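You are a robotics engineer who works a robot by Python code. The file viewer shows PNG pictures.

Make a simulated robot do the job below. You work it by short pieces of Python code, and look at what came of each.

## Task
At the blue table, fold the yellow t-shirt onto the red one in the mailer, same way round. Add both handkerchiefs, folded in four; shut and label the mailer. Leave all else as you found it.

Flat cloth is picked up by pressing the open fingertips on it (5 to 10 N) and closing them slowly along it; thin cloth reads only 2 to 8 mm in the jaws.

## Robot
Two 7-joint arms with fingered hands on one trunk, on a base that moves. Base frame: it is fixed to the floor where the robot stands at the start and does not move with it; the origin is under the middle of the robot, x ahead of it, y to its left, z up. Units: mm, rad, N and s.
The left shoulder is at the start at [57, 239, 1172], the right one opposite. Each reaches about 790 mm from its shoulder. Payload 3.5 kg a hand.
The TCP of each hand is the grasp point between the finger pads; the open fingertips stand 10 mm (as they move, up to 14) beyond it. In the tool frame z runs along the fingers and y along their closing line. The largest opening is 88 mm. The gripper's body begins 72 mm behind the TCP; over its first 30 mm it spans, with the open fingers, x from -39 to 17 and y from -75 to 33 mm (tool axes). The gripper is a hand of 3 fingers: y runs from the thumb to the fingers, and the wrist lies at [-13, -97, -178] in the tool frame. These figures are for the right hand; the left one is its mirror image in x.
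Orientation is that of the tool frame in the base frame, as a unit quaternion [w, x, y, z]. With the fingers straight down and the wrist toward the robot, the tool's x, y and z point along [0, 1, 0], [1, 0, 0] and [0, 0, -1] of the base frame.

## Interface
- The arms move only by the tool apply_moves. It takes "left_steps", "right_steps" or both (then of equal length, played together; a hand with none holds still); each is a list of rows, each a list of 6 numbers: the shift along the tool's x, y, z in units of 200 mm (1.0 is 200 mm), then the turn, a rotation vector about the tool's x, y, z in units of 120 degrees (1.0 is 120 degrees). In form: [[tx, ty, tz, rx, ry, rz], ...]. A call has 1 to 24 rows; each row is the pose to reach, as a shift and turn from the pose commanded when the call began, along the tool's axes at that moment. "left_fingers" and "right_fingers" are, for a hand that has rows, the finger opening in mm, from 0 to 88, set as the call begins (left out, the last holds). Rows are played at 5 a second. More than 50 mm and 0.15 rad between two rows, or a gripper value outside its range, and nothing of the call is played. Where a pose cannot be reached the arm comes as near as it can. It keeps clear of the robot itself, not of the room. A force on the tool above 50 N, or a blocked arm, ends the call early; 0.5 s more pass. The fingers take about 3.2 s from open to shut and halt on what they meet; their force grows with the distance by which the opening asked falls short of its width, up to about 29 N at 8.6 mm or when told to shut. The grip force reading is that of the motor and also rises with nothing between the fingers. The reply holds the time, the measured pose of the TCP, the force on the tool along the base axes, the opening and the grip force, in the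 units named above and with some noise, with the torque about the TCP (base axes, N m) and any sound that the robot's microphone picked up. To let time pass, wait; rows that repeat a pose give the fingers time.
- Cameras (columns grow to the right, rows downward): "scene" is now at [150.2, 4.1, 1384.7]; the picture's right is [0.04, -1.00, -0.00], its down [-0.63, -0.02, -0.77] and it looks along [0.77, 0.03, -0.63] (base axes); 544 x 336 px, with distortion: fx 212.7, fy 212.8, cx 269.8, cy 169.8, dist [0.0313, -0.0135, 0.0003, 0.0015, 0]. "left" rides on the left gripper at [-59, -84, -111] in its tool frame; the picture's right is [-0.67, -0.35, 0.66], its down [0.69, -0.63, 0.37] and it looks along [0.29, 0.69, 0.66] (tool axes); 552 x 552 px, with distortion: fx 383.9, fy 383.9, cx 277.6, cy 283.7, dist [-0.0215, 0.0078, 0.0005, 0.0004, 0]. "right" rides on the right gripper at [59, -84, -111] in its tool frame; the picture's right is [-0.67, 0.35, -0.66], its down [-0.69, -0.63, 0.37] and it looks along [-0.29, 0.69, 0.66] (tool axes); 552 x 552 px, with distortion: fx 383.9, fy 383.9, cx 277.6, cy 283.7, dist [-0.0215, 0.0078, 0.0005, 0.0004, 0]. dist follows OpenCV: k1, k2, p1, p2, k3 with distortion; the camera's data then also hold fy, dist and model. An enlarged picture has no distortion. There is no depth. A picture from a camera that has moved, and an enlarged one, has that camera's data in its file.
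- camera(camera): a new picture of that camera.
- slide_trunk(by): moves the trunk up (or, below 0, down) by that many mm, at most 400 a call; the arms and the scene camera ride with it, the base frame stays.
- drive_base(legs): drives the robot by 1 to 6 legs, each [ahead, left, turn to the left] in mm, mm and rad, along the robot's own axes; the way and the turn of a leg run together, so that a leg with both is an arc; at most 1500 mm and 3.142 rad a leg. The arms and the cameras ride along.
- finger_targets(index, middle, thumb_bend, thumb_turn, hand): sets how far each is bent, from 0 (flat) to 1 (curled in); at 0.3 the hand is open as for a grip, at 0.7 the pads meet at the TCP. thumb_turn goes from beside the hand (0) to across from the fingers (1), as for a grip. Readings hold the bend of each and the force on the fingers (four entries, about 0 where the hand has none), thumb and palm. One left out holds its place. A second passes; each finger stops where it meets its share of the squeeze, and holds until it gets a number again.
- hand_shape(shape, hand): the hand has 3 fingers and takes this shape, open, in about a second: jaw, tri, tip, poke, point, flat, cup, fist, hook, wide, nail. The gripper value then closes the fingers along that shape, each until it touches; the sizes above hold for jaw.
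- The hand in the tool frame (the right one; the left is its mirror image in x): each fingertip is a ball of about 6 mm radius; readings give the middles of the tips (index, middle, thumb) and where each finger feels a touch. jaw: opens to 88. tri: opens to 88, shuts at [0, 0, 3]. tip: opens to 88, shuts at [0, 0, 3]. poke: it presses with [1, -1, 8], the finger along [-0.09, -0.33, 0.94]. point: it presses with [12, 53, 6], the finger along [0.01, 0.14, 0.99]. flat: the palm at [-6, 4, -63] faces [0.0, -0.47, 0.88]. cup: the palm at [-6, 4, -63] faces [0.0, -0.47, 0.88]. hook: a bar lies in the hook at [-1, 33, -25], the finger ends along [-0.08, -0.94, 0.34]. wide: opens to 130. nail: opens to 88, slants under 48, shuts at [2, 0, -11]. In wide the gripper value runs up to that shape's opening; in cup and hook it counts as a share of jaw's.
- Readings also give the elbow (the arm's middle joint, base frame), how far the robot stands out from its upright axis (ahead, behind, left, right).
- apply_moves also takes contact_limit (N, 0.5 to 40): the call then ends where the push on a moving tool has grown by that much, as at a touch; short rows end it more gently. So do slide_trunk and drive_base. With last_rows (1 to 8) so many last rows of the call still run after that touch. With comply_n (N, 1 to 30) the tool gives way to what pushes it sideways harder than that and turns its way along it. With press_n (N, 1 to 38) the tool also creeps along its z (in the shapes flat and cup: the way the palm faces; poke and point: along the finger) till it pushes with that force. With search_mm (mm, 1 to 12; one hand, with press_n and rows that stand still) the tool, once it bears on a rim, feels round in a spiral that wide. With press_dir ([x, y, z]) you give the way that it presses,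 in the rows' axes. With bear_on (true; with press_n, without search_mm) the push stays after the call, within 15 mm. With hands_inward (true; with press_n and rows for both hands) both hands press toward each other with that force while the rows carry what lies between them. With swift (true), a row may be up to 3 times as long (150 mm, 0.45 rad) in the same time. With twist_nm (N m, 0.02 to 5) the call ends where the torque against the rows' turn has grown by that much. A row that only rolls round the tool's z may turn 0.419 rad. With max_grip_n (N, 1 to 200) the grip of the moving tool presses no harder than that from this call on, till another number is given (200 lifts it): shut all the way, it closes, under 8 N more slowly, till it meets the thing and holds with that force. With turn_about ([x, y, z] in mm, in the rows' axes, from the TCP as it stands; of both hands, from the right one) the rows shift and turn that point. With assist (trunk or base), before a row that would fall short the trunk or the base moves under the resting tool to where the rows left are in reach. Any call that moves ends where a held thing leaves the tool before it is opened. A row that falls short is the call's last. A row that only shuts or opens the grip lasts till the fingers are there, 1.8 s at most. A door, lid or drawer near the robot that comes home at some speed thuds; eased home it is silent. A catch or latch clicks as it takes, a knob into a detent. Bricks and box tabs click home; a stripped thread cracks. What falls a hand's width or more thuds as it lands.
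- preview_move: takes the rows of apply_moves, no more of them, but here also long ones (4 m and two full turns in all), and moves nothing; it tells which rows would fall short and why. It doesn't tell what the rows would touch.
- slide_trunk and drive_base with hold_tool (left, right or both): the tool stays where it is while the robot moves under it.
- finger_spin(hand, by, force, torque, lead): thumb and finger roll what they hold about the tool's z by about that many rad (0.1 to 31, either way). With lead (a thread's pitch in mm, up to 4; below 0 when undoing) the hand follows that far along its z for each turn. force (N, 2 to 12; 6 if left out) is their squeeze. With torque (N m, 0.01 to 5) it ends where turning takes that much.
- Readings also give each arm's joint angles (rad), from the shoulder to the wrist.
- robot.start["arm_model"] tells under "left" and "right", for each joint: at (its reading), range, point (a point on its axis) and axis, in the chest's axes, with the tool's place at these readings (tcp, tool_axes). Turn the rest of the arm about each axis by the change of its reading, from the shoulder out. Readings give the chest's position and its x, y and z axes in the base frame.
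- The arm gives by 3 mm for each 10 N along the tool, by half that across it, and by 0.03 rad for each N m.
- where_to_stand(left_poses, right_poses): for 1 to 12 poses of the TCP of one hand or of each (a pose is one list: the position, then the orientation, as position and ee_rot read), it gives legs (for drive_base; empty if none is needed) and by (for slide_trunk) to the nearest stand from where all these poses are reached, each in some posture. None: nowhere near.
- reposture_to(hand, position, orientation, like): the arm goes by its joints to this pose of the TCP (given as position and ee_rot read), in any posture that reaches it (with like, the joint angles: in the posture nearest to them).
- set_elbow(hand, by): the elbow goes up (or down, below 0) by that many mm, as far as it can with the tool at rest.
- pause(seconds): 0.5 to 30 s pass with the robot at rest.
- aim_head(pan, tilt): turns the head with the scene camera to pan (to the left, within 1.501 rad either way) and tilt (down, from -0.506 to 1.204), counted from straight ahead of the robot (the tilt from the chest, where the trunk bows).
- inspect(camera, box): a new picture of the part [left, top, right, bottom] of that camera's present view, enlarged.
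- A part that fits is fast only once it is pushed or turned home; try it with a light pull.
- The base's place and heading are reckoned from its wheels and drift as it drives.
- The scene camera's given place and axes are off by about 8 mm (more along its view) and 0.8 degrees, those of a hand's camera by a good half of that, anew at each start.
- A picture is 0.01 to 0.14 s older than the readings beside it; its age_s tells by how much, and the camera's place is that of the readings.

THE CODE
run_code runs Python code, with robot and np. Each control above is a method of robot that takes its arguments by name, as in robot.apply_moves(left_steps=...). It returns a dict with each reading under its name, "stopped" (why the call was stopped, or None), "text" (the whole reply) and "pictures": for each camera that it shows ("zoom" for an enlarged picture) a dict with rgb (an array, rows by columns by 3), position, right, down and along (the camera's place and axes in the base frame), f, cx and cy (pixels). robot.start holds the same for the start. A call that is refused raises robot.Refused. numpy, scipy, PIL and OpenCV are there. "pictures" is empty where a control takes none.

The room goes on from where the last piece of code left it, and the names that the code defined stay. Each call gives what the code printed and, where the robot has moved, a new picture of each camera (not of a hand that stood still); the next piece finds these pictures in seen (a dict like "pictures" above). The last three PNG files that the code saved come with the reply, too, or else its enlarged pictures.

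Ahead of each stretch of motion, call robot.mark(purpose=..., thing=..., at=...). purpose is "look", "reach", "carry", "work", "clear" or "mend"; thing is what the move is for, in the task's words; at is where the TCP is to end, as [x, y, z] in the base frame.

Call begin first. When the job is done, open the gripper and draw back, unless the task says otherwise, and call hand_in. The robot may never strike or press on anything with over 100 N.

Request:
begin()

```text
The code runs in /workdir/runs/start0.
t: 0.0
left_position: [459.4, 145.2, 954.9]
left_ee_rot: [0.0, 0.707, 0.707, 0.0]
left_ft_force: [0.0, 0.0, 0.0]
left_wrist_torque: [0.0, 0.0, 0.0]
left_finger_gap: 87.8
left_gripper_force: 0.0
left_shape: jaw
left_bend: [0.3, 0.3, 0.3, 0.97]
left_finger forces: [0.0, 0.0, 0.0, 0.0, 0.1, 0.1]
left_fingertips: [[-4.7, 48.2, 1.9], [8.8, 50.2, 3.1], [-0.3, -50.2, 0.9]]
left_joint angles: [0.679, 0.517, -0.429, 2.208, 1.306, -2.442, 1.752]
left_elbow: [241.0, 353.0, 961.0]
right_position: [410.0, -223.0, 934.8]
right_ee_rot: [-0.001, 0.709, 0.705, -0.001]
right_ft_force: [0.0, 0.0, 0.0]
right_wrist_torque: [0.0, 0.0, 0.0]
right_finger_gap: 87.6
right_gripper_force: 0.0
right_shape: jaw
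right_bend: [0.3, 0.3, 0.3, 0.97]
right_finger forces: [0.0, 0.1, 0.0, 0.0, 0.0, 0.1]
right_fingertips: [[4.3, 48.1, 2.1], [-9.3, 49.7, 2.9], [0.0, -49.9, 0.8]]
right_joint angles: [0.361, -0.147, 0.162, 2.405, 0.897, -2.566, 0.867]
right_elbow: [143.0, -192.0, 886.0]
trunk travel left (down, up): [-249.0, 206.0]
robot x, y, heading: [-2.4, 2.2, -0.002]
stands out: [520.0, 230.0, 430.0, 310.0]
chest position: [6.8, 0.3, 1172.8]
chest axes: [[0.9934, 0.0, -0.1151], [0.0, 1.0, -0.0003], [0.1151, 0.0003, 0.9934]]
head pan, tilt: [0.038, 0.569]
at 0 s; pictures: scene, right, left
```

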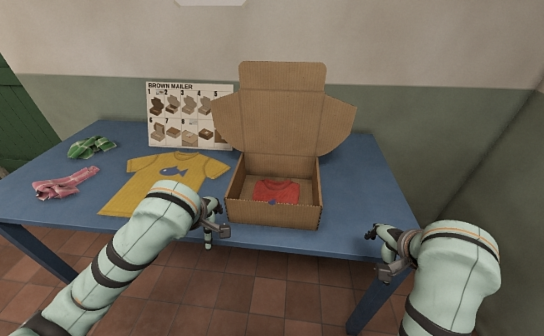

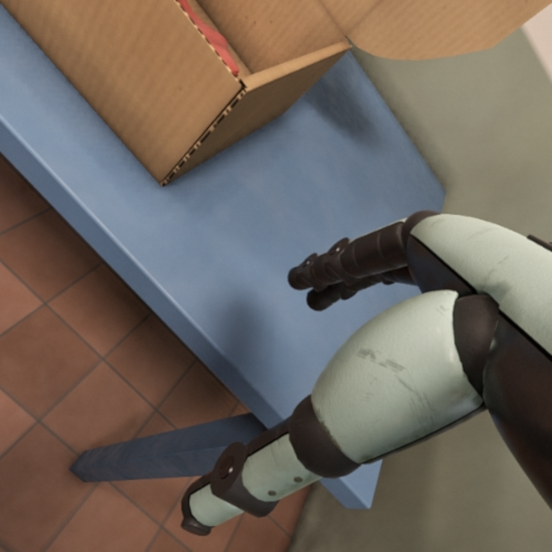

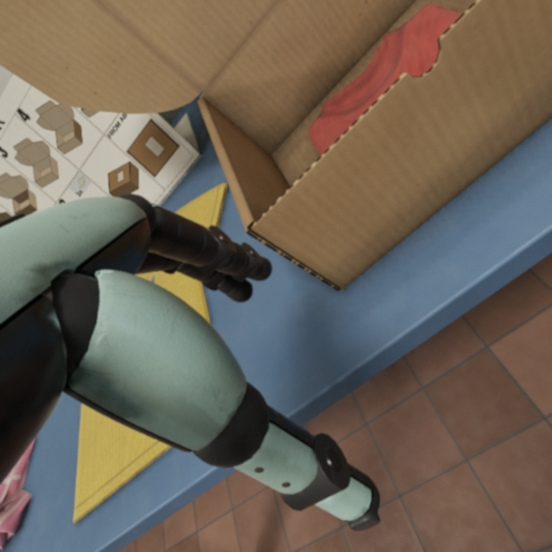

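```python
from PIL import Image
import json, os
print(robot.start.keys())
print({k:(v if k!='rgb' else v.shape) for k,v in robot.start['pictures']['scene'].items()})
def save(p,name):
    Image.fromarray(np.asarray(p['rgb']).astype(np.uint8)).save(name)
r=robot.inspect(camera='scene',box=[140,76,240,156]); save(r['pictures']['zoom'],'a.png'); print({k:(v if k!='rgb' else v.shape) for k,v in r['pictures']['zoom'].items()})
r=robot.inspect(camera='scene',box=[200,50,370,240]); save(r['pictures']['zoom'],'b.png')
r=robot.inspect(camera='scene',box=[10,120,240,240]); save(r['pictures']['zoom'],'c.png')
print(r['text'])
print(robot.start['arm_model'])
```

```text
dict_keys(['stopped', 'text', 't', 'left_position', 'left_ee_rot', 'left_ft_force', 'left_wrist_torque', 'left_finger_gap', 'left_gripper_force', 'left_shape', 'left_bend', 'left_finger forces', 'left_fingertips', 'left_joint angles', 'left_elbow', 'right_position', 'right_ee_rot', 'right_ft_force', 'right_wrist_torque', 'right_finger_gap', 'right_gripper_force', 'right_shape', 'right_bend', 'right_finger forces', 'right_fingertips', 'right_joint angles', 'right_elbow', 'trunk travel left (down, up)', 'robot x, y, heading', 'stands out', 'chest position', 'chest axes', 'head pan, tilt', 'pictures', 'arm_model'])
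{'position': array([ 150.2,    4.1, 1384.7]), 'right': array([ 0.0377, -0.9993, -0.0041]), 'down': array([-0.6324, -0.0207, -0.7744]), 'along': array([ 0.7738,  0.0318, -0.6327]), 'f': 212.7, 'cx': 269.8, 'cy': 169.8, 'fy': 212.8, 'dist': array([ 0.0313, -0.0135,  0.0003,  0.0015,  0.    ]), 'model': 'radial', 'age_s': 0.046, 'rgb': (336, 544, 3)}
{'position': array([ 150.2,    4.1, 1384.7]), 'right': array([ 0.0377, -0.9993, -0.0041]), 'down': array([-0.6324, -0.0207, -0.7744]), 'along': array([ 0.7738,  0.0318, -0.6327]), 'f': 889.5, 'cx': 603.7, 'cy': 390.0, 'age_s': 0.046, 'rgb': (333, 544, 3)}
2.39 times; it has an f, cx and cy of its own
{'left': {'at': [0.67963, 0.51714, -0.42865, 2.20749, 1.30533, -2.44084, 1.75196], 'range': [[-1.15192, 2.96706], [-0.40143, 2.56563], [-2.56563, 2.56563], [0.03491, 2.51327], [-2.86234, 2.86234], [-2.86234, 2.86234], [-3.00197, 3.00197]], 'point': [[37.1, 172.7, 1.0], [49.6, 238.8, 5.3], [105.2, 277.6, -54.4], [256.9, 352.9, -183.1], [307.0, 290.8, -129.8], [355.1, 157.3, 3.0], [393.1, 157.3, -36.7]], 'axis': [[0.0007, -0.9553, -0.2958], [0.7764, -0.1859, 0.6023], [-0.6153, -0.4305, 0.6604], [-0.1986, -0.7261, -0.6583], [-0.2476, 0.6871, -0.6831], [-0.9613, 0.1558, -0.227], [-0.6911, -0.0005, 0.7228]], 'slides': [False, False, False, False, False, False, False], 'tcp': [472.1, 144.7, -162.3], 'tool_axes': [[-0.0003, 1.0, 0.0004], [0.9932, 0.0003, 0.1169], [0.1169, 0.0004, -0.9931]]}, 'right': {'at': [0.36128, -0.14661, 0.16179, 2.40454, 0.8971, -2.56494, 0.86795], 'range': [[-1.15192, 2.96706], [-0.40143, 2.56563], [-2.56563, 2.56563], [0.03491, 2.51327], [-2.86234, 2.86234], [-2.86234, 2.86234], [-3.00197, 3.00197]], 'point': [[37.1, -173.3, 0.9], [44.2, -240.4, 2.1], [73.2, -225.6, -82.1], [168.2, -192.7, -269.6], [231.1, -205.2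, -198.4], [308.7, -235.9, -22.8], [346.6, -236.0, -62.6]], 'axis': [[-0.0007, -0.9554, 0.2953], [-0.9347, -0.1044, -0.3399], [0.321, 0.1635, -0.9329], [0.0004, -0.985, -0.1725], [0.3989, -0.1581, 0.9033], [0.8203, -0.5644, 0.0927], [0.6898, -0.0026, -0.724]], 'slides': [False, False, False, False, False, False, False], 'tcp': [425.5, -223.6, -188.2], 'tool_axes': [[0.0055, 1.0, 0.0016], [0.9933, -0.0056, 0.1152], [0.1152, 0.001, -0.9933]]}}
at 0 s; pictures: a.png, b.png, c.png
```

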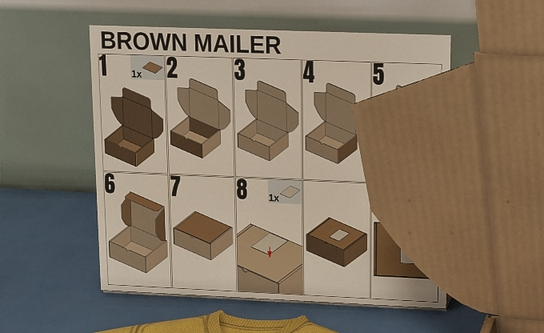

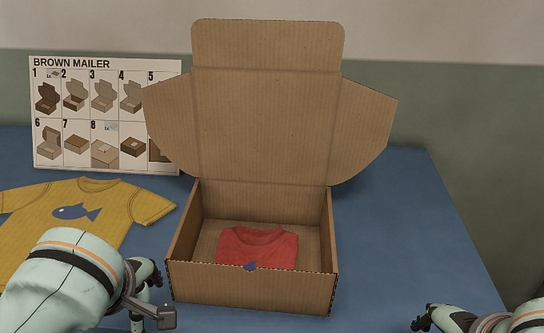

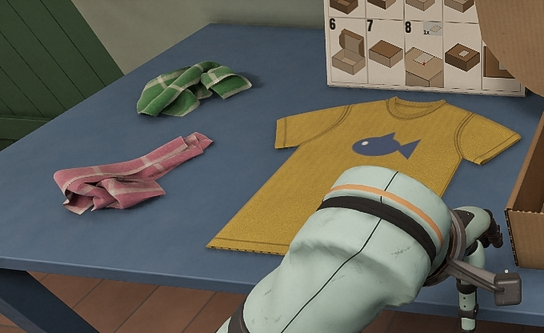

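```python
def zoom(cam,box,name=None,scale=1):
    r=robot.inspect(camera=cam,box=box); p=r['pictures']['zoom']
    if name:
        im=Image.fromarray(np.asarray(p['rgb']).astype(np.uint8))
        if scale!=1: im=im.resize((int(im.width*scale),int(im.height*scale)),Image.LANCZOS)
        im.save(name)
    return p
zoom('scene',[145,80,235,152],'a.png',2)
zoom('scene',[215,140,335,235],'b.png',2)
zoom('left',[0,60,220,260],'c.png',2)
```

```text
at 0 s; pictures: a.png, b.png, c.png
```

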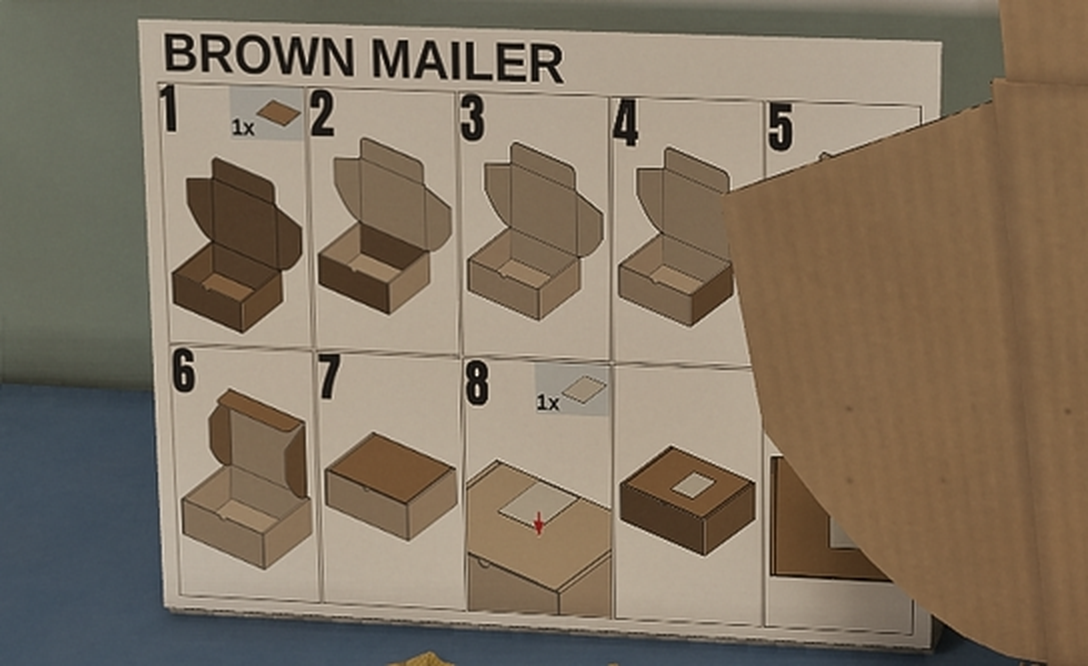

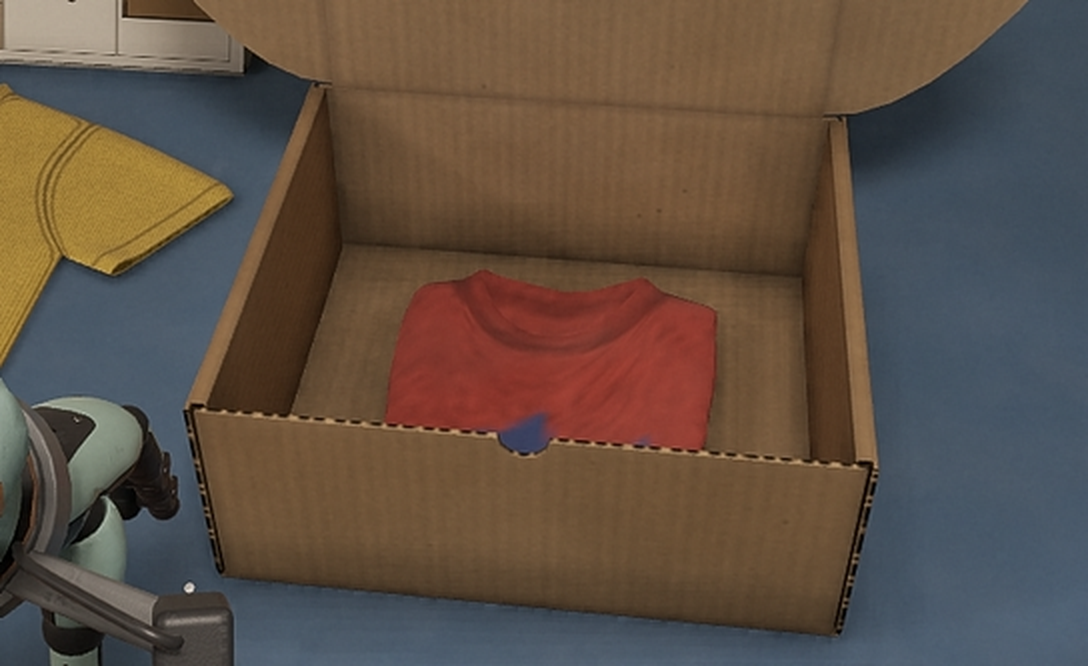

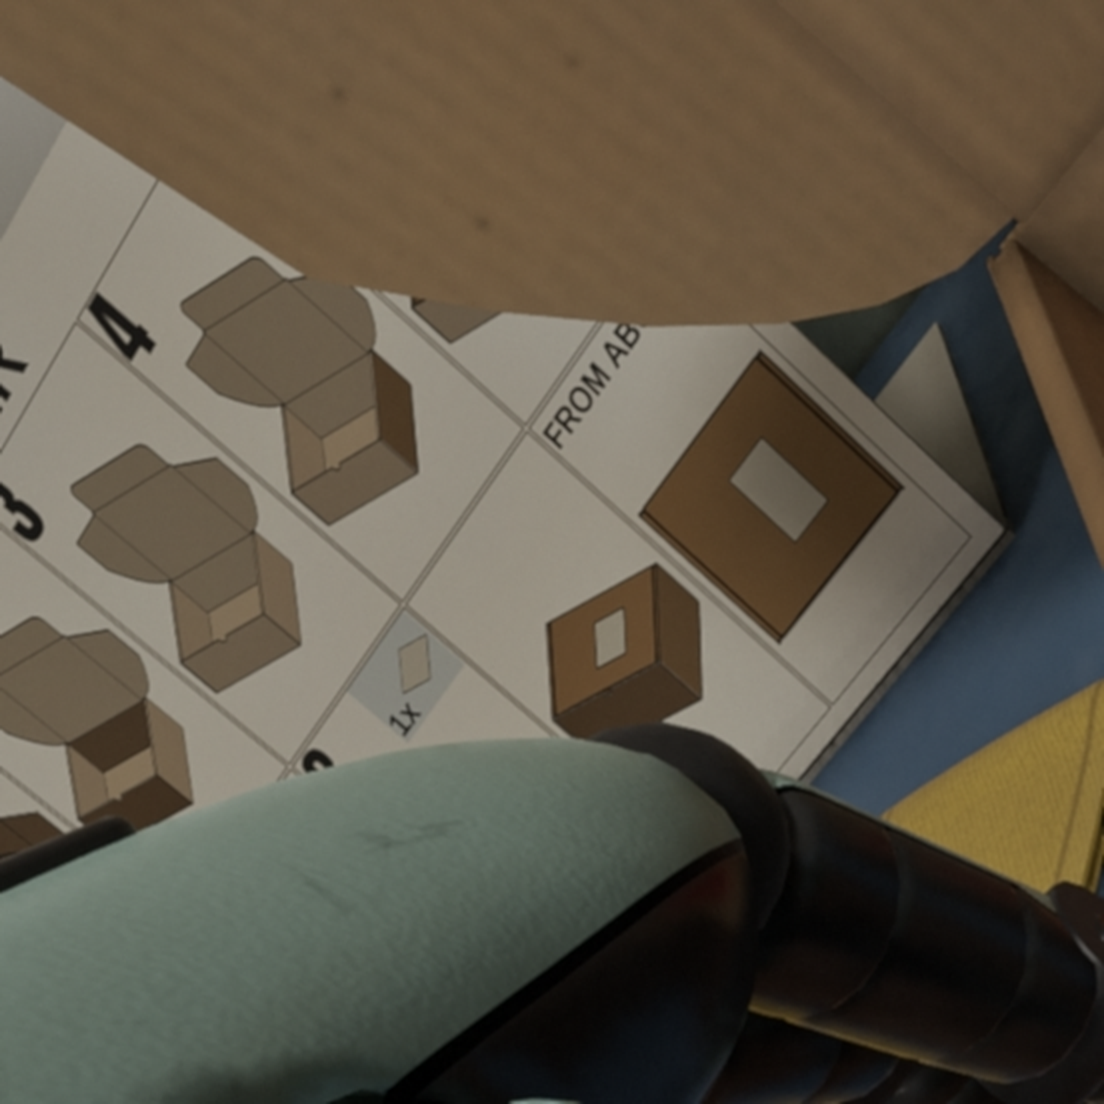

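```python
import cv2
from scipy.spatial.transform import Rotation as Rot
np.set_printoptions(precision=1,suppress=True,linewidth=160)
def ray(p,u,v):
    f=p['f']; fy=p.get('fy',f)
    if 'dist' in p and p['dist'] is not None and np.any(np.asarray(p['dist'])!=0):
        K=np.array([[f,0,p['cx']],[0,fy,p['cy']],[0,0,1.]])
        x,y=cv2.undistortPoints(np.array([[[u,v]]],float),K,np.asarray(p['dist'],float))[0,0]
    else: x,y=(u-p['cx'])/f,(v-p['cy'])/fy
    d=np.asarray(p['along'])+x*np.asarray(p['right'])+y*np.asarray(p['down'])
    return np.asarray(p['position'],float),d/np.linalg.norm(d)
def onz(p,u,v,z):
    o,d=ray(p,u,v); return o+d*(z-o[2])/d[2]
def proj(p,P):
    P=np.atleast_2d(np.asarray(P,float))-np.asarray(p['position'])
    c=np.stack([P@p['right'],P@p['down'],P@p['along']],1)
    f=p['f']; fy=p.get('fy',f)
    K=np.array([[f,0,p['cx']],[0,fy,p['cy']],[0,0,1.]])
    dist=np.asarray(p['dist'],float) if p.get('dist') is not None else np.zeros(5)
    uv,_=cv2.projectPoints(c,np.zeros(3),np.zeros(3),K,dist)
    return uv[:,0,:]
def tri(obs):
    A=np.zeros((3,3));b=np.zeros(3);rs=[]
    for p,u,v in obs:
        o,d=ray(p,u,v);M=np.eye(3)-np.outer(d,d);A+=M;b+=M@o;rs.append((o,M))
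    X=np.linalg.solve(A,b)
    return X,[round(float(np.linalg.norm(M@(X-o))),1) for o,M in rs]
S0=robot.start['pictures']
zb=zoom('scene',[215,140,335,235])
sb=lambda u,v:(zb,u/2,v/2)
print('FBL',tri([sb(222,574),(S0['left'],340,289)]))
print('FBR',tri([sb(838,634),(S0['right'],163,185)]))
print('FTL',tri([sb(186,408),(S0['left'],247,231)]))
print('FTR',tri([sb(876,468),(S0['right'],245,86)]))
print('BTL',tri([sb(316,86),(S0['left'],200,98)]))
print('BTR',tri([sb(846,118),(S0['right'],350,44)]))
print('sleeve',tri([sb(233,196),(S0['left'],226,183)]))
Image.fromarray(S0['scene']['rgb']).resize((1632,1008),Image.LANCZOS).save('a.png')
```

```text
FBL (array([466.4, 114.6, 957.8]), [3.1, 3.1])
FBR (array([ 570. , -132.7,  794.5]), [3.4, 3.4])
FTL (array([569.4, 149.3, 932.9]), [5.1, 5.1])
FTR (array([ 563.1, -131.5,  917.1]), [3.4, 3.4])
BTL (array([806.2, 127.2, 928.4]), [6.8, 6.8])
BTR (array([ 810.7, -154.4,  915.1]), [4.0, 4.0])
sleeve (array([845.5, 192.5, 821. ]), [6.1, 6.1])
at 0 s; pictures: a.png
```

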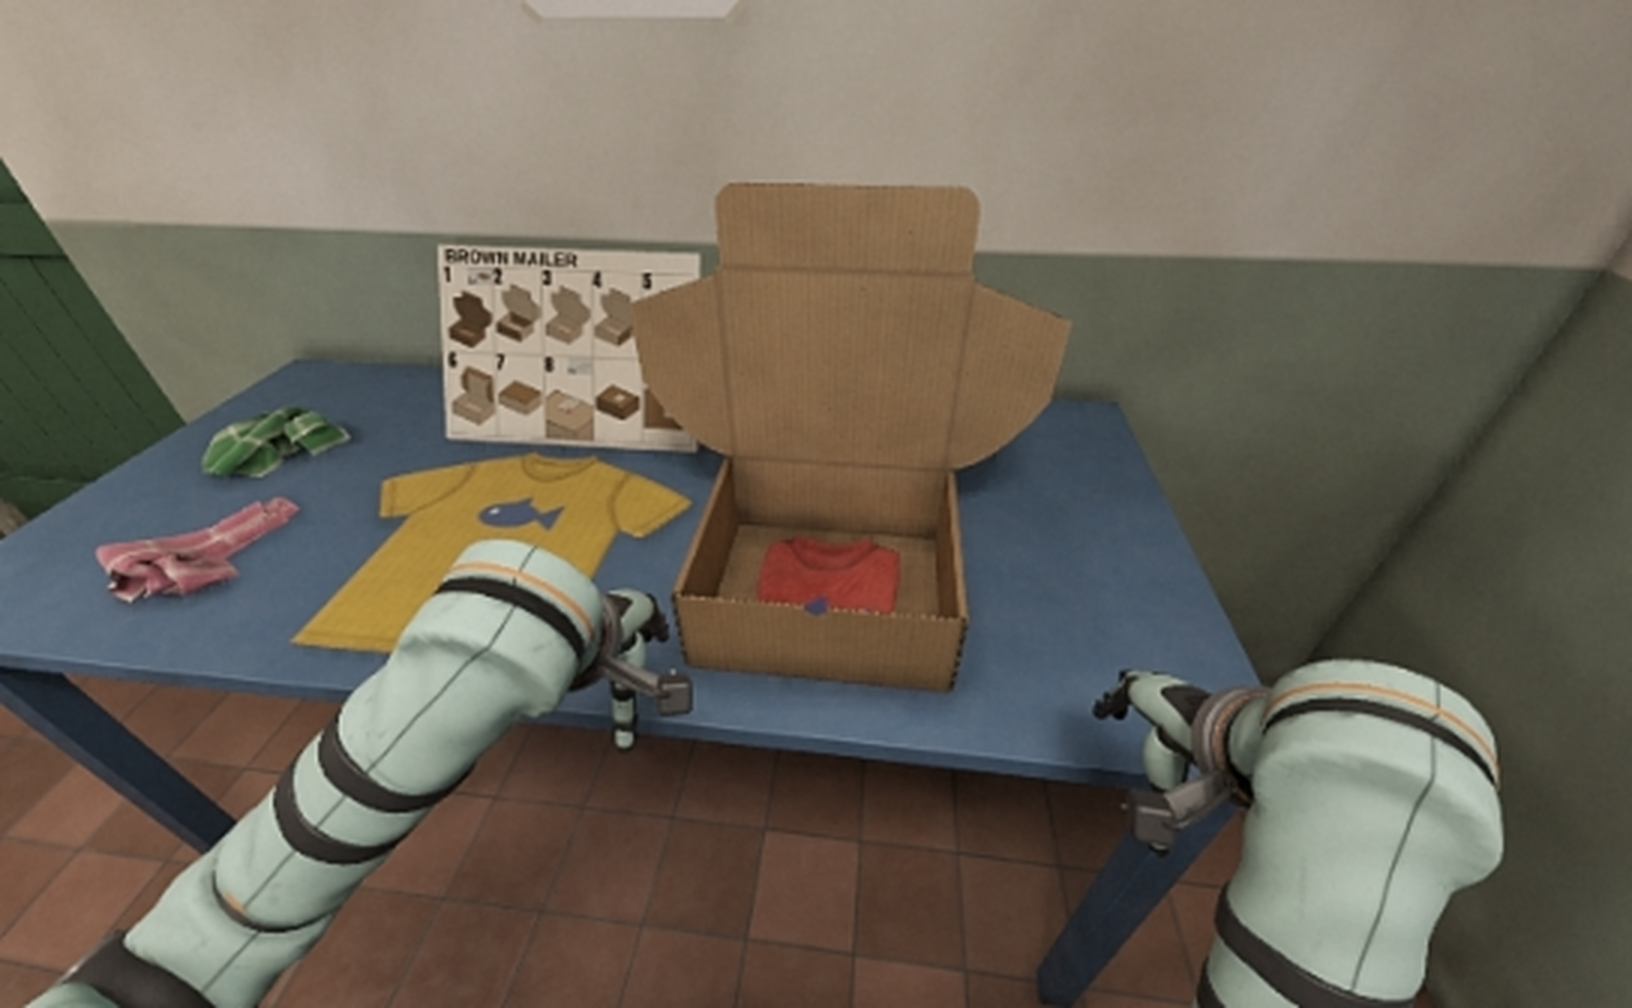

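```python
ZT=803
p=S0['scene']
pts={'tableFR':(1285,775),'tableBR':(1117,403),'tableBL':(297,360),'tableF1':(0,658),'tableF2':(800,738),'tableL':(0,545),'hemL':(292,641),'slvLo':(382,480),'slvLi':(380,517),'collL':(522,455),'collR':(596,458),'slvRo':(692,502),'slvRi':(640,538),'pitR':(620,531),'pitL':(410,516),'cardL':(446,440),'cardR':(697,453),'pink1':(97,550),'pink2':(298,508),'pink3':(130,602),'green1':(203,470),'green2':(350,437),'boxFBL':(685,666),'boxFBR':(952,689)}
for k,(u,v) in pts.items(): print(k,onz(p,u/3,v/3,ZT))
def topdown(p,x0,x1,y0,y1,z,s=1.0):
    xs=np.arange(x1,x0,-1/s); ys=np.arange(y1,y0,-1/s)
    X,Y=np.meshgrid(xs,ys,indexing='ij')
    P=np.stack([X.ravel(),Y.ravel(),np.full(X.size,z)],1)
    uv=proj(p,P).reshape(X.shape+(2,)).astype(np.float32)
    dep=((P-p['position'])@p['along']).reshape(X.shape)
    uv[dep<10]=-100
    return cv2.remap(np.asarray(p['rgb']),uv[...,0],uv[...,1],cv2.INTER_CUBIC)
def grid(im,x0,x1,y0,y1,s,step=50):
    im=im.copy(); ov=im.copy()
    for x in range(int(np.ceil(x0/step))*step,int(x1)+1,step):
        r=int(round((x1-x)*s)); cv2.line(ov,(0,r),(im.shape[1],r),(255,255,255),1)
    for y in range(int(np.ceil(y0/step))*step,int(y1)+1,step):
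        c=int(round((y1-y)*s)); cv2.line(ov,(c,0),(c,im.shape[0]),(255,255,255),1)
    im=cv2.addWeighted(ov,0.25,im,0.75,0)
    for x in range(int(np.ceil(x0/step))*step,int(x1)+1,step):
        r=int(round((x1-x)*s)); cv2.putText(im,str(x),(2,r-2),cv2.FONT_HERSHEY_SIMPLEX,0.4,(255,255,255),1)
    for y in range(int(np.ceil(y0/step))*step,int(y1)+1,step):
        c=int(round((y1-y)*s)); cv2.putText(im,str(y),(c+2,12),cv2.FONT_HERSHEY_SIMPLEX,0.4,(255,255,255),1)
    return im
z=zoom('scene',[0,100,260,260])
im=topdown(z,400,1300,50,1200,ZT,1.0)
Image.fromarray(grid(im,400,1300,50,1200,1.0,100)).save('a.png')
zoom('scene',[120,140,240,200],'b.png',2)
zoom('scene',[150,0,280,40],'c.png',1)
```

```text
tableFR [ 481.9 -428.1  803. ]
tableBR [1179.4 -503.5  803. ]
tableBL [1300.1 1076.4  803. ]
tableF1 [570.  930.5 803. ]
tableF2 [500.8  29.2 803. ]
tableL [ 751.  1120.4  803. ]
hemL [604.8 616.7 803. ]
slvLo [911.1 685.7 803. ]
slvLi [825. 640. 803.]
collL [984.5 500.2 803. ]
collR [980.2 379.2 803. ]
slvRo [873.1 205.7 803. ]
slvRi [792.4 262.4 803. ]
pitR [805.9 293.6 803. ]
pitL [828.5 599.1 803. ]
cardL [1023.5  642.1  803. ]
cardR [999.6 220.4 803. ]
pink1 [746.  977.3 803. ]
pink2 [841.1 768.  803. ]
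pink3 [657.3 853.4 803. ]
green1 [927.5 975.1 803. ]
green2 [1026.9  804.6  803. ]
boxFBL [583.4 160.8 803. ]
boxFBR [ 564.1 -130.   803. ]
at 0 s; pictures: a.png, b.png, c.png
```

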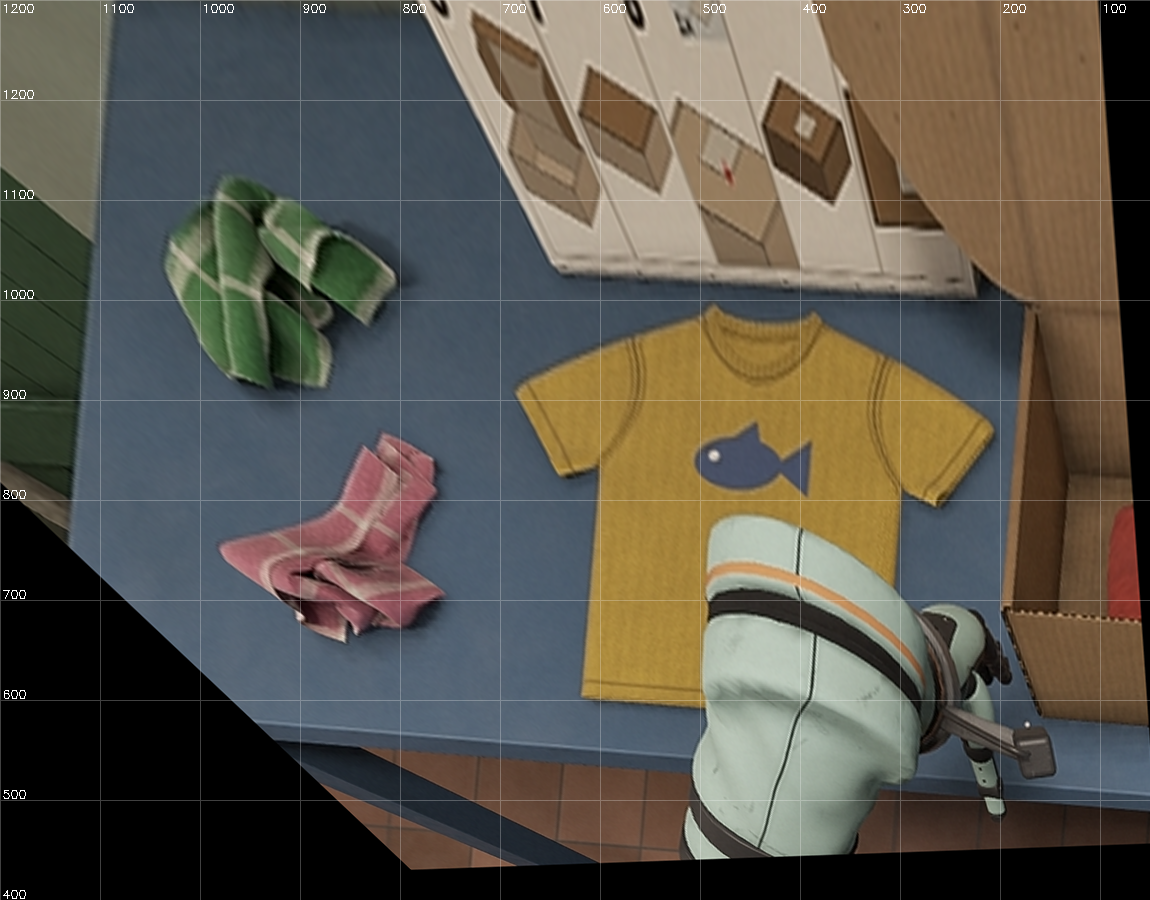

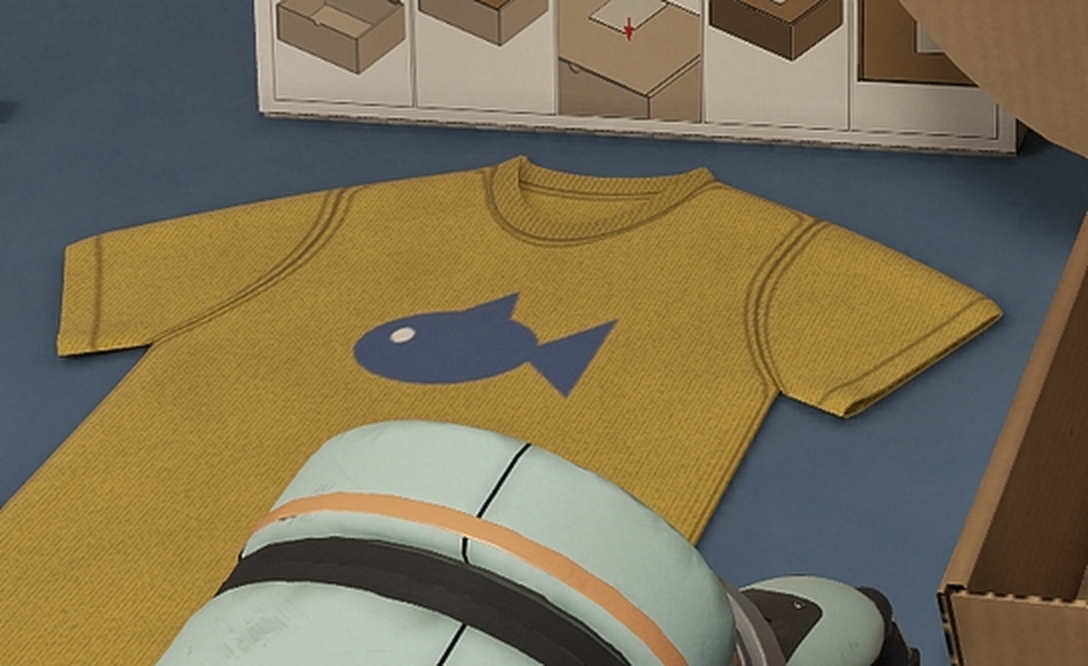

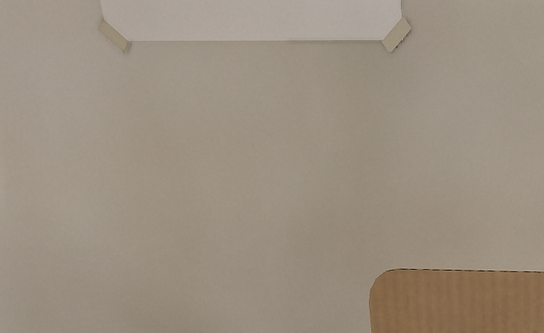

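```python
robot.mark(purpose='look',thing='sheet on the wall',at=[459,145,955])
r=robot.aim_head(pan=0.3,tilt=-0.05)
print(r['text'][-400:]); print(r['pictures'].keys())
```

```text
-49.9, 0.8]]
right_joint angles: [0.363, -0.148, 0.162, 2.403, 0.897, -2.567, 0.869]
right_elbow: [143.0, -192.0, 886.0]
trunk travel left (down, up): [-249.0, 206.0]
robot x, y, heading: [-2.4, 2.2, -0.002]
stands out: [520.0, 230.0, 430.0, 310.0]
chest position: [6.8, 0.4, 1172.8]
chest axes: [[0.9934, 0.0, -0.1151], [0.0, 1.0, -0.0003], [0.1151, 0.0003, 0.9934]]
head pan, tilt: [0.302, -0.051]
dict_keys([])
at 1 s; pictures: scene
```

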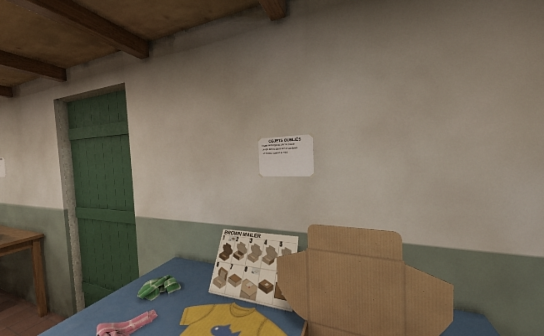

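```python
zoom('scene',[252,128,322,182],'a.png',2)
zoom('scene',[0,140,120,320],'b.png',1)
```

```text
at 1 s; pictures: a.png, b.png
```

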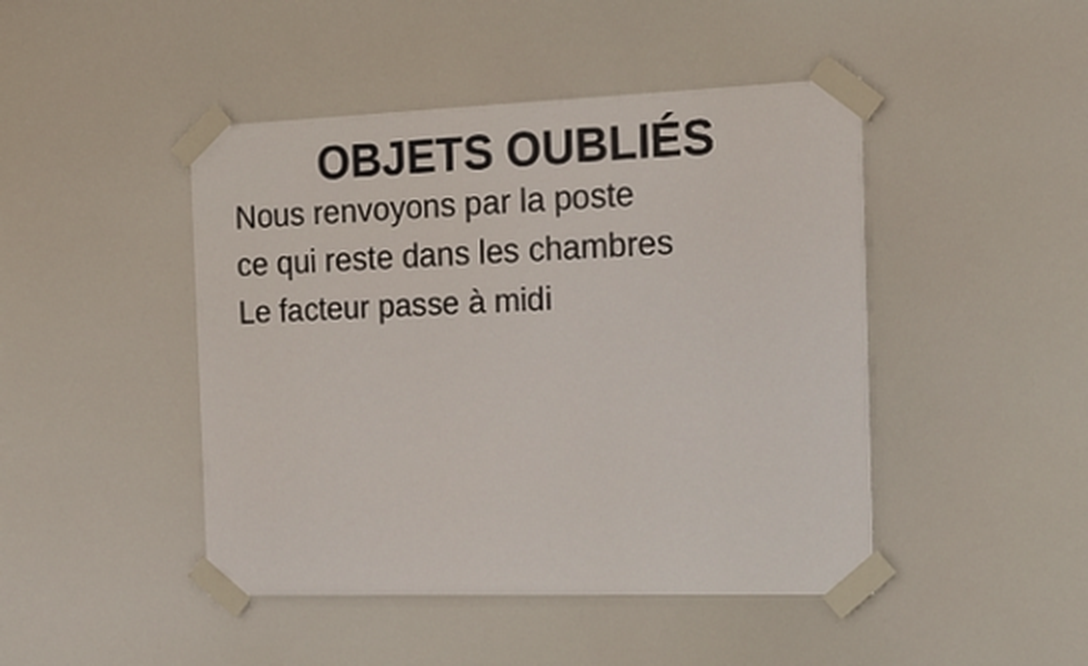

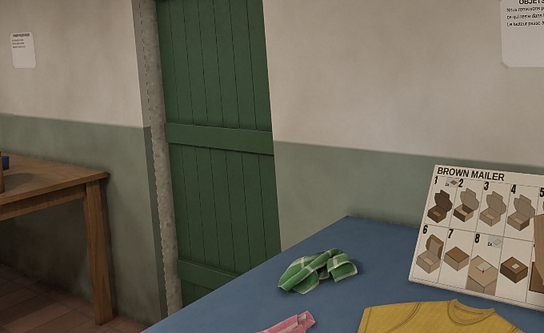

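```python
def q2R(q): return Rot.from_quat([q[1],q[2],q[3],q[0]]).as_matrix()
def R2q(R):
    q=Rot.from_matrix(R).as_quat(); return [float(q[3]),float(q[0]),float(q[1]),float(q[2])]
def Rz(a): return Rot.from_euler('z',a,degrees=True).as_matrix()
def Ry(a): return Rot.from_euler('y',a,degrees=True).as_matrix()
def Rx(a): return Rot.from_euler('x',a,degrees=True).as_matrix()
R0=np.array([[0,1,0],[1,0,0],[0,0,-1.]]).T
def ori(yaw=0,roll=0,pitch=0):
    # yaw: heading of thumb->fingers line; roll: about tool y; pitch: about tool x
    return Rz(yaw)@R0@Ry(roll)@Rx(pitch)
def pose(P,R): return [float(v) for v in P]+R2q(R)
AM=robot.start['arm_model']
def fk(hand,q,full=False):
    m=AM[hand]; R=np.eye(3); t=np.zeros(3); pts=[];axs=[]
    for i in range(7):
        a=np.array(m['axis'][i]); p=np.array(m['point'][i])
        pts.append(R@p+t); axs.append(R@a)
        Ri=Rot.from_rotvec(a*(q[i]-m['at'][i])).as_matrix()
        t=t+R@(p-Ri@p); R=R@Ri
    P=R@np.array(m['tcp'])+t; Rt=R@np.array(m['tool_axes']).T
    return (P,Rt,np.array(pts),np.array(axs)) if full else (P,Rt)
for h in ('left','right'):
    P,Rt,pts,axs=fk(h,AM[h]['at'],True)
    print(h,np.linalg.norm(pts[3]-pts[1]),np.linalg.norm(pts[5]-pts[3]),Rt.T@(pts[5]-P),Rt.T@(pts[6]-P),Rt.T@axs[6]*100)
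for roll in (0,-20,20):
    R=ori(-90,roll); print(roll,R[:,2]*100)
    r=robot.where_to_stand(left_poses=[pose([950,530,808],R),pose([950,360,808],R)],right_poses=[pose([625,540,808],ori(90)),pose([615,370,808],ori(90))])
    print(r['text'])
r=robot.where_to_stand(left_poses=[pose([950,530,808],ori(0))]); print(r)
```

```text
left 302.4676181015085 287.29046277243526 [  12.7  -96.9 -177.8] [  12.7  -63.8 -134. ] [ -0.  -60.2 -79.9]
right 302.443680707665 287.25725404243497 [ -12.7  -96.9 -177.8] [ -12.6  -63.8 -133.9] [ 0.  60.2 79.9]
0 [   0.    0. -100.]
legs: [[375.0, 375.0, 0.0], [0.0, 0.0, -0.262]]
by: -100.0
-20 [-34.2  -0.  -94. ]
legs: [[375.0, 450.0, 0.0], [0.0, 0.0, -0.524]]
by: -100.0
20 [ 34.2   0.  -94. ]
legs: [[300.0, 300.0, 0.0]]
by: -200.0
{'stopped': None, 'text': 'legs: [[300.0, 75.0, 0.0]]\nby: -200.0', 'legs': [[300.0, 75.0, 0.0]], 'by': -200.0, 'pictures': {}}
at 1 s; pictures: scene
```

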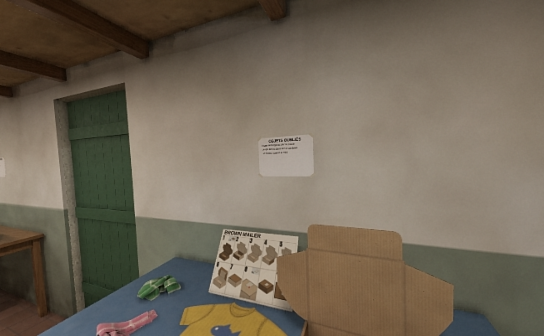

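```python
robot.mark(purpose='look',thing='blue table',at=[459,145,955])
r=robot.aim_head(pan=0.3,tilt=0.9)
S1=robot.camera(camera='scene')['pictures']['scene']
Image.fromarray(S1['rgb']).resize((1632,1008),Image.LANCZOS).save('a.png')
print({k:v for k,v in S1.items() if k!='rgb'})
```

```text
{'position': array([ 127.1,   24.7, 1357.2]), 'right': array([ 0.3, -1. , -0. ]), 'down': array([-0.8, -0.2, -0.5]), 'along': array([ 0.5,  0.2, -0.8]), 'f': 212.7, 'cx': 269.8, 'cy': 169.8, 'fy': 212.8, 'dist': array([ 0., -0.,  0.,  0.,  0.]), 'model': 'radial', 'age_s': 0.055}
at 3 s; pictures: scene, a.png
```

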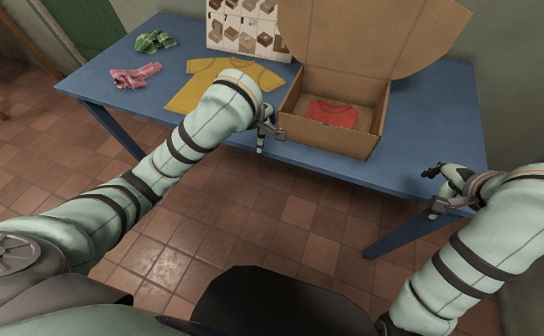

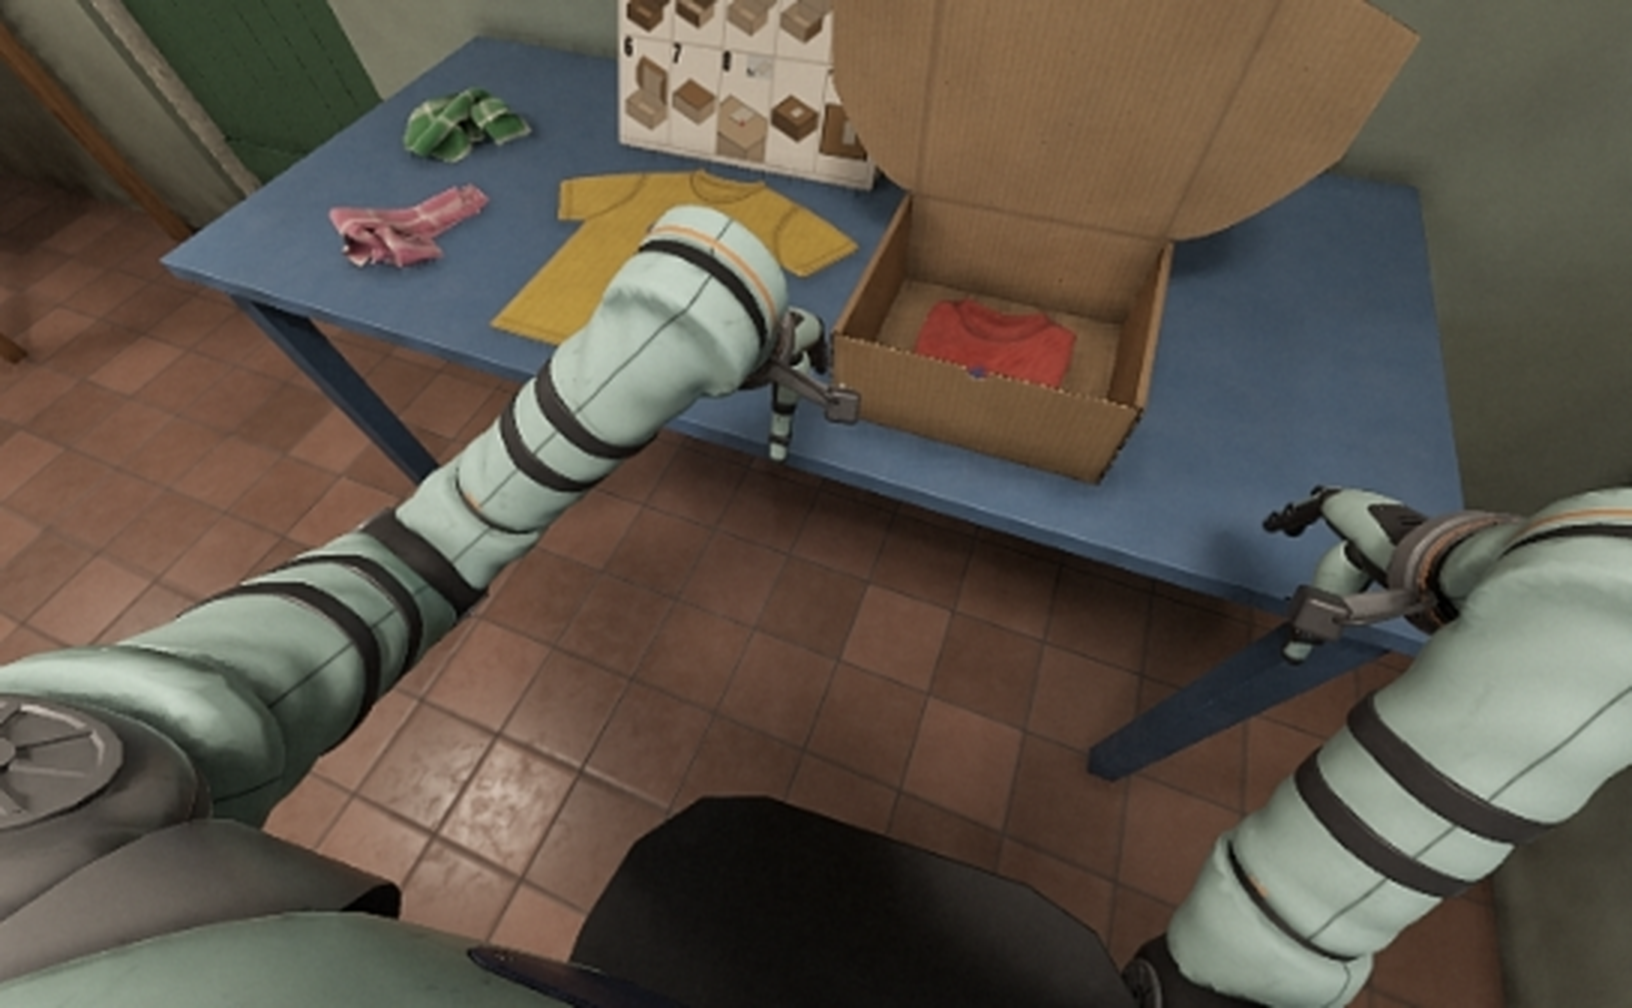

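```python
for x in (900,950,1000,1050,1100,1150,1200,1300):
    r=robot.where_to_stand(left_poses=[pose([x,600,1100],ori(0))],right_poses=[pose([x,300,1100],ori(0))]); print(x,r['legs'],r['by'])
for x in (950,1000,1050,1100,1150,1200):
    r=robot.where_to_stand(left_poses=[pose([x,800,815],ori(0))],right_poses=[pose([x,700,815],ori(0))]); print(x,r['legs'],r['by'])
```

```text
900 [[375.0, 300.0, 0.0]] 0.0
950 [[375.0, 375.0, 0.0]] 0.0
1000 [[450.0, 375.0, 0.0]] -100.0
1050 [[450.0, 450.0, 0.0]] -100.0
1100 [[450.0, 450.0, 0.0]] -100.0
1150 None None
1200 None None
1300 None None
950 [[375.0, 675.0, 0.0]] -100.0
1000 [[450.0, 675.0, 0.0]] -100.0
1050 [[450.0, 750.0, 0.0]] -100.0
1100 [[450.0, 750.0, 0.0]] -100.0
1150 [[450.0, 750.0, 0.0]] -100.0
1200 None None
at 3 s; pictures: scene
```

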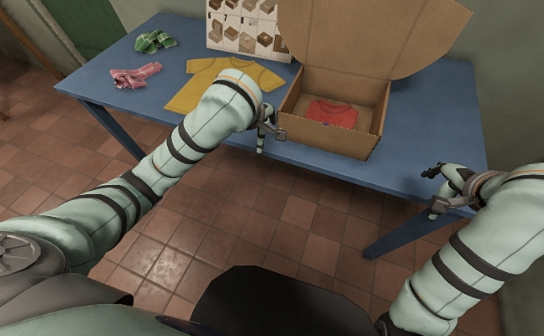

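```python
from scipy.optimize import least_squares
p=S0['scene']
zl=None
# box corners on planes
for k,(u,v) in dict(FBL=(222,574),FBR=(838,634),inBL=(342,243),inBR=(800,276)).items(): print(k,onz(zb,u/2,v/2,803))
for zt in (915,922,930):
    print(zt,[ (k,onz(zb,u/2,v/2,zt)[:2]) for k,(u,v) in dict(FTL=(186,408),FTR=(876,468),BTL=(314,86),BTR=(848,118)).items()])
for k,(u,v) in dict(shL=(420,288),shR=(716,312),colL=(484,270),colR=(642,279),sideL=(387,420),sideR=(708,448)).items(): print(k,onz(zb,u/2,v/2,825))
# lid plane through hinge
hL=onz(zb,157,43,922);hR=onz(zb,424,59,922); ey=(hL-hR)/np.linalg.norm(hL-hR); ex=np.cross(ey,[0,0,1])
for lean in (0,10,20,30):
    up=np.cos(np.radians(lean))*np.array([0,0,1])+np.sin(np.radians(lean))*ex; n=np.cross(ey,up); out=[]
    for (u,v) in ((720,270),(975,280),(632,308),(1072,322),(730,184)):
        o,d=ray(p,u/3,v/3); X=o+d*((hL-o)@n)/(d@n); out.append((X,round((X-hL)@up)))
    print(lean,out)
```

```text
FBL [583.8 158.7 803. ]
FBR [ 560.5 -128.5  803. ]
inBL [826.2 131.6 803. ]
inBR [ 805.5 -138.9  803. ]
915 [('FTL', array([585.7, 160.4])), ('FTR', array([ 562.1, -129.1])), ('BTL', array([828.6, 139.1])), ('BTR', array([ 807.7, -151.5]))]
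922 [('FTL', array([579.2, 158.1])), ('FTR', array([ 556. , -127.1])), ('BTL', array([818.5, 137.1])), ('BTR', array([ 797.9, -149.1]))]
930 [('FTL', array([571.8, 155.4])), ('FTR', array([ 548.9, -124.9])), ('BTL', array([806.9, 134.8])), ('BTR', array([ 786.7, -146.5]))]
shL [763.7  78.7 825. ]
shR [749.7 -84.4 825. ]
colL [779.9  43.8 825. ]
colR [775.3 -45.  825. ]
sideL [664.4  87.1 825. ]
sideR [651.2 -73.6 825. ]
0 [(array([ 817.5,  123.1, 1157. ]), 235), (array([ 798.8, -136.2, 1155.2]), 233), (array([ 824.8,  225.2, 1112.5]), 190), (array([ 791.3, -239.5, 1115.4]), 193), (array([ 816.2,  105.7, 1237.9]), 316)]
10 [(array([ 857.1,  130.2, 1143.5]), 225), (array([ 837. , -144.4, 1141.7]), 223), (array([ 857. ,  235.7, 1099.5]), 180), (array([ 822.4, -251.2, 1102.4]), 183), (array([ 870.5,  114. , 1225.9]), 309)]
20 [(array([ 894.6,  136.9, 1130.7]), 222), (array([ 873.1, -152.2, 1128.9]), 220), (array([ 886.7,  245.4, 1087.5]), 176), (array([ 851.1, -262.2, 1090.3]), 179), (array([ 924. ,  122.2, 1214.2]), 311)]
30 [(array([ 932.3,  143.6, 1117.8]), 226), (array([ 909.4, -160.1, 1116.1]), 224), (array([ 916. ,  255. , 1075.7]), 177), (array([ 879.5, -272.9, 1078.4]), 181), (array([ 980. ,  130.7, 1201.8]), 323)]
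at 3 s; pictures: none, as the robot has not moved
```

```python
from scipy.spatial.transform import Slerp
ST={'r':robot.start}; CMD={}; LOG=[]
def upd(r):
    if 'left_position' in r: ST['r']=r
    LOG.append(r.get('text','')); return r
def meas(h):
    r=ST['r']; return np.array(r[h+'_position'],float),q2R(r[h+'_ee_rot'])
def cur(h):
    P,R=meas(h)
    if h in CMD:
        Pc,Rc=CMD[h]
        if np.linalg.norm(P-Pc)<4 and Rot.from_matrix(R.T@Rc).magnitude()<0.03: return Pc.copy(),Rc.copy()
    return P,R
def brief(r=None,hands=('left','right')):
    r=r or ST['r']
    print('t',r['t'],'stopped:',r['stopped'],'base',r['robot x, y, heading'])
    for h in hands:
        print(' ',h,r[h+'_position'],'F',r[h+'_ft_force'],'gap',r[h+'_finger_gap'],'grip',r[h+'_gripper_force'],'elbow',r[h+'_elbow'],'ff',r[h+'_finger forces'])
    known=('t:','left_','right_','trunk travel','robot x','stands out','chest ','head pan')
    for l in r['text'].split('\n'):
        if l and not l.startswith(known): print('  >',l)
    for k in r:
        if 'touch' in k: print('  ',k,r[k])
def torows(h,poses,start=None):
    P0,Rr=start or cur(h)
    return [list(map(float,np.r_[Rr.T@(np.asarray(P)-P0)/200,Rot.from_matrix(Rr.T@R).as_rotvec()/np.radians(120)])) for P,R in poses]
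def dense(start,wps,rnd=25):
    # polyline through waypoints, finely sampled, corners rounded
    Ps=[start[0]]+[np.asarray(w[0],float) for w in wps]; Rs=[start[1]]
    for w in wps: Rs.append(Rs[-1] if w[1] is None else w[1])
    return Ps,Rs
def plan(L=None,R=None,step=35,astep=0.12,n=None,rnd=20,ease=True,starts=None):
    hs={h:w for h,w in (('left',L),('right',R)) if w is not None}
    D={h:dense((starts or {}).get(h) or cur(h),w) for h,w in hs.items()}
    m=max(len(w) for w in hs.values()); assert all(len(w)==m for w in hs.values())
    seg=np.zeros(m)
    for h,(Ps,Rs) in D.items():
        for i in range(m):
            seg[i]=max(seg[i],np.linalg.norm(Ps[i+1]-Ps[i])/step,Rot.from_matrix(Rs[i].T@Rs[i+1]).magnitude()/astep,1e-3)
    T=np.r_[0,np.cumsum(seg)]
    if n is None: n=int(np.ceil(T[-1]+(1.2 if ease else 0)))
    w=np.ones(n)
    if ease and n>=4: w[0]=0.55; w[-1]=0.4; w[-2]=0.85
    ts=np.cumsum(w)/w.sum()*T[-1]; ts[-1]=T[-1]
    out={}
    for h,(Ps,Rs) in D.items():
        Ps=np.array(Ps); sl=Slerp(T,Rot.from_matrix(Rs)); o=[]
        for t in ts:
            hw=min(rnd/step,t,T[-1]-t); tt=np.linspace(t-hw,t+hw,9)
            P=np.array([np.interp(tt,T,Ps[:,k]).mean() for k in range(3)])
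            o.append((P,sl(min(t,T[-1])).as_matrix()))
        out[h]=o
    return out
def play(pl,lf=None,rf=None,hold=0,quiet=False,**kw):
    pl={h:list(o)+[o[-1]]*hold for h,o in pl.items()}
    n=len(next(iter(pl.values()))); k=int(np.ceil(n/24)); cuts=np.linspace(0,n,k+1).round().astype(int)
    for a,b in zip(cuts[:-1],cuts[1:]):
        args=dict(kw)
        for h,o in pl.items(): args[h+'_steps']=torows(h,o[a:b])
        if a==0:
            if lf is not None: args['left_fingers']=lf
            if rf is not None: args['right_fingers']=rf
        r=upd(robot.apply_moves(**args))
        for h,o in pl.items():
            if r['stopped'] or 'press_n' in kw: CMD.pop(h,None)
            else: CMD[h]=o[b-1]
        if r['stopped']: break
    if not quiet: brief(r,tuple(pl))
    return r
def prev(pl):
    a={}
    for h,o in pl.items():
        idx=np.unique(np.linspace(0,len(o)-1,min(24,len(o))).round().astype(int)); a[h+'_steps']=torows(h,[o[i] for i in idx])
    r=robot.preview_move(**a); print('preview:',r['text']); return r
def drive(legs,**kw):
    r=upd(robot.drive_base(legs=legs,**kw)); CMD.clear(); brief(r); return r
def head(pan,tilt): return upd(robot.aim_head(pan=pan,tilt=tilt))
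def cam(c): return robot.camera(camera=c)['pictures'][c]
robot.mark(purpose='reach',thing='yellow t-shirt',at=[680,600,955])
drive([[220,455,0]])
head(0.0,0.75)
```

```text
t 5.9 stopped: None base [216.1, 455.3, -0.011]
  left [675.5, 597.0, 954.6] F [1.0, 0.2, 0.3] gap 87.8 grip 0.1 elbow [459.0, 805.0, 961.0] ff [0.1, 0.0, 0.1, 0.0, 0.0, 0.0]
  right [622.2, 229.2, 935.2] F [0.0, 1.5, 1.9] gap 87.8 grip 0.0 elbow [355.0, 261.0, 886.0] ff [0.0, 0.1, 0.1, 0.1, 0.1, 0.0]
at 7 s; pictures: scene, right, left
```

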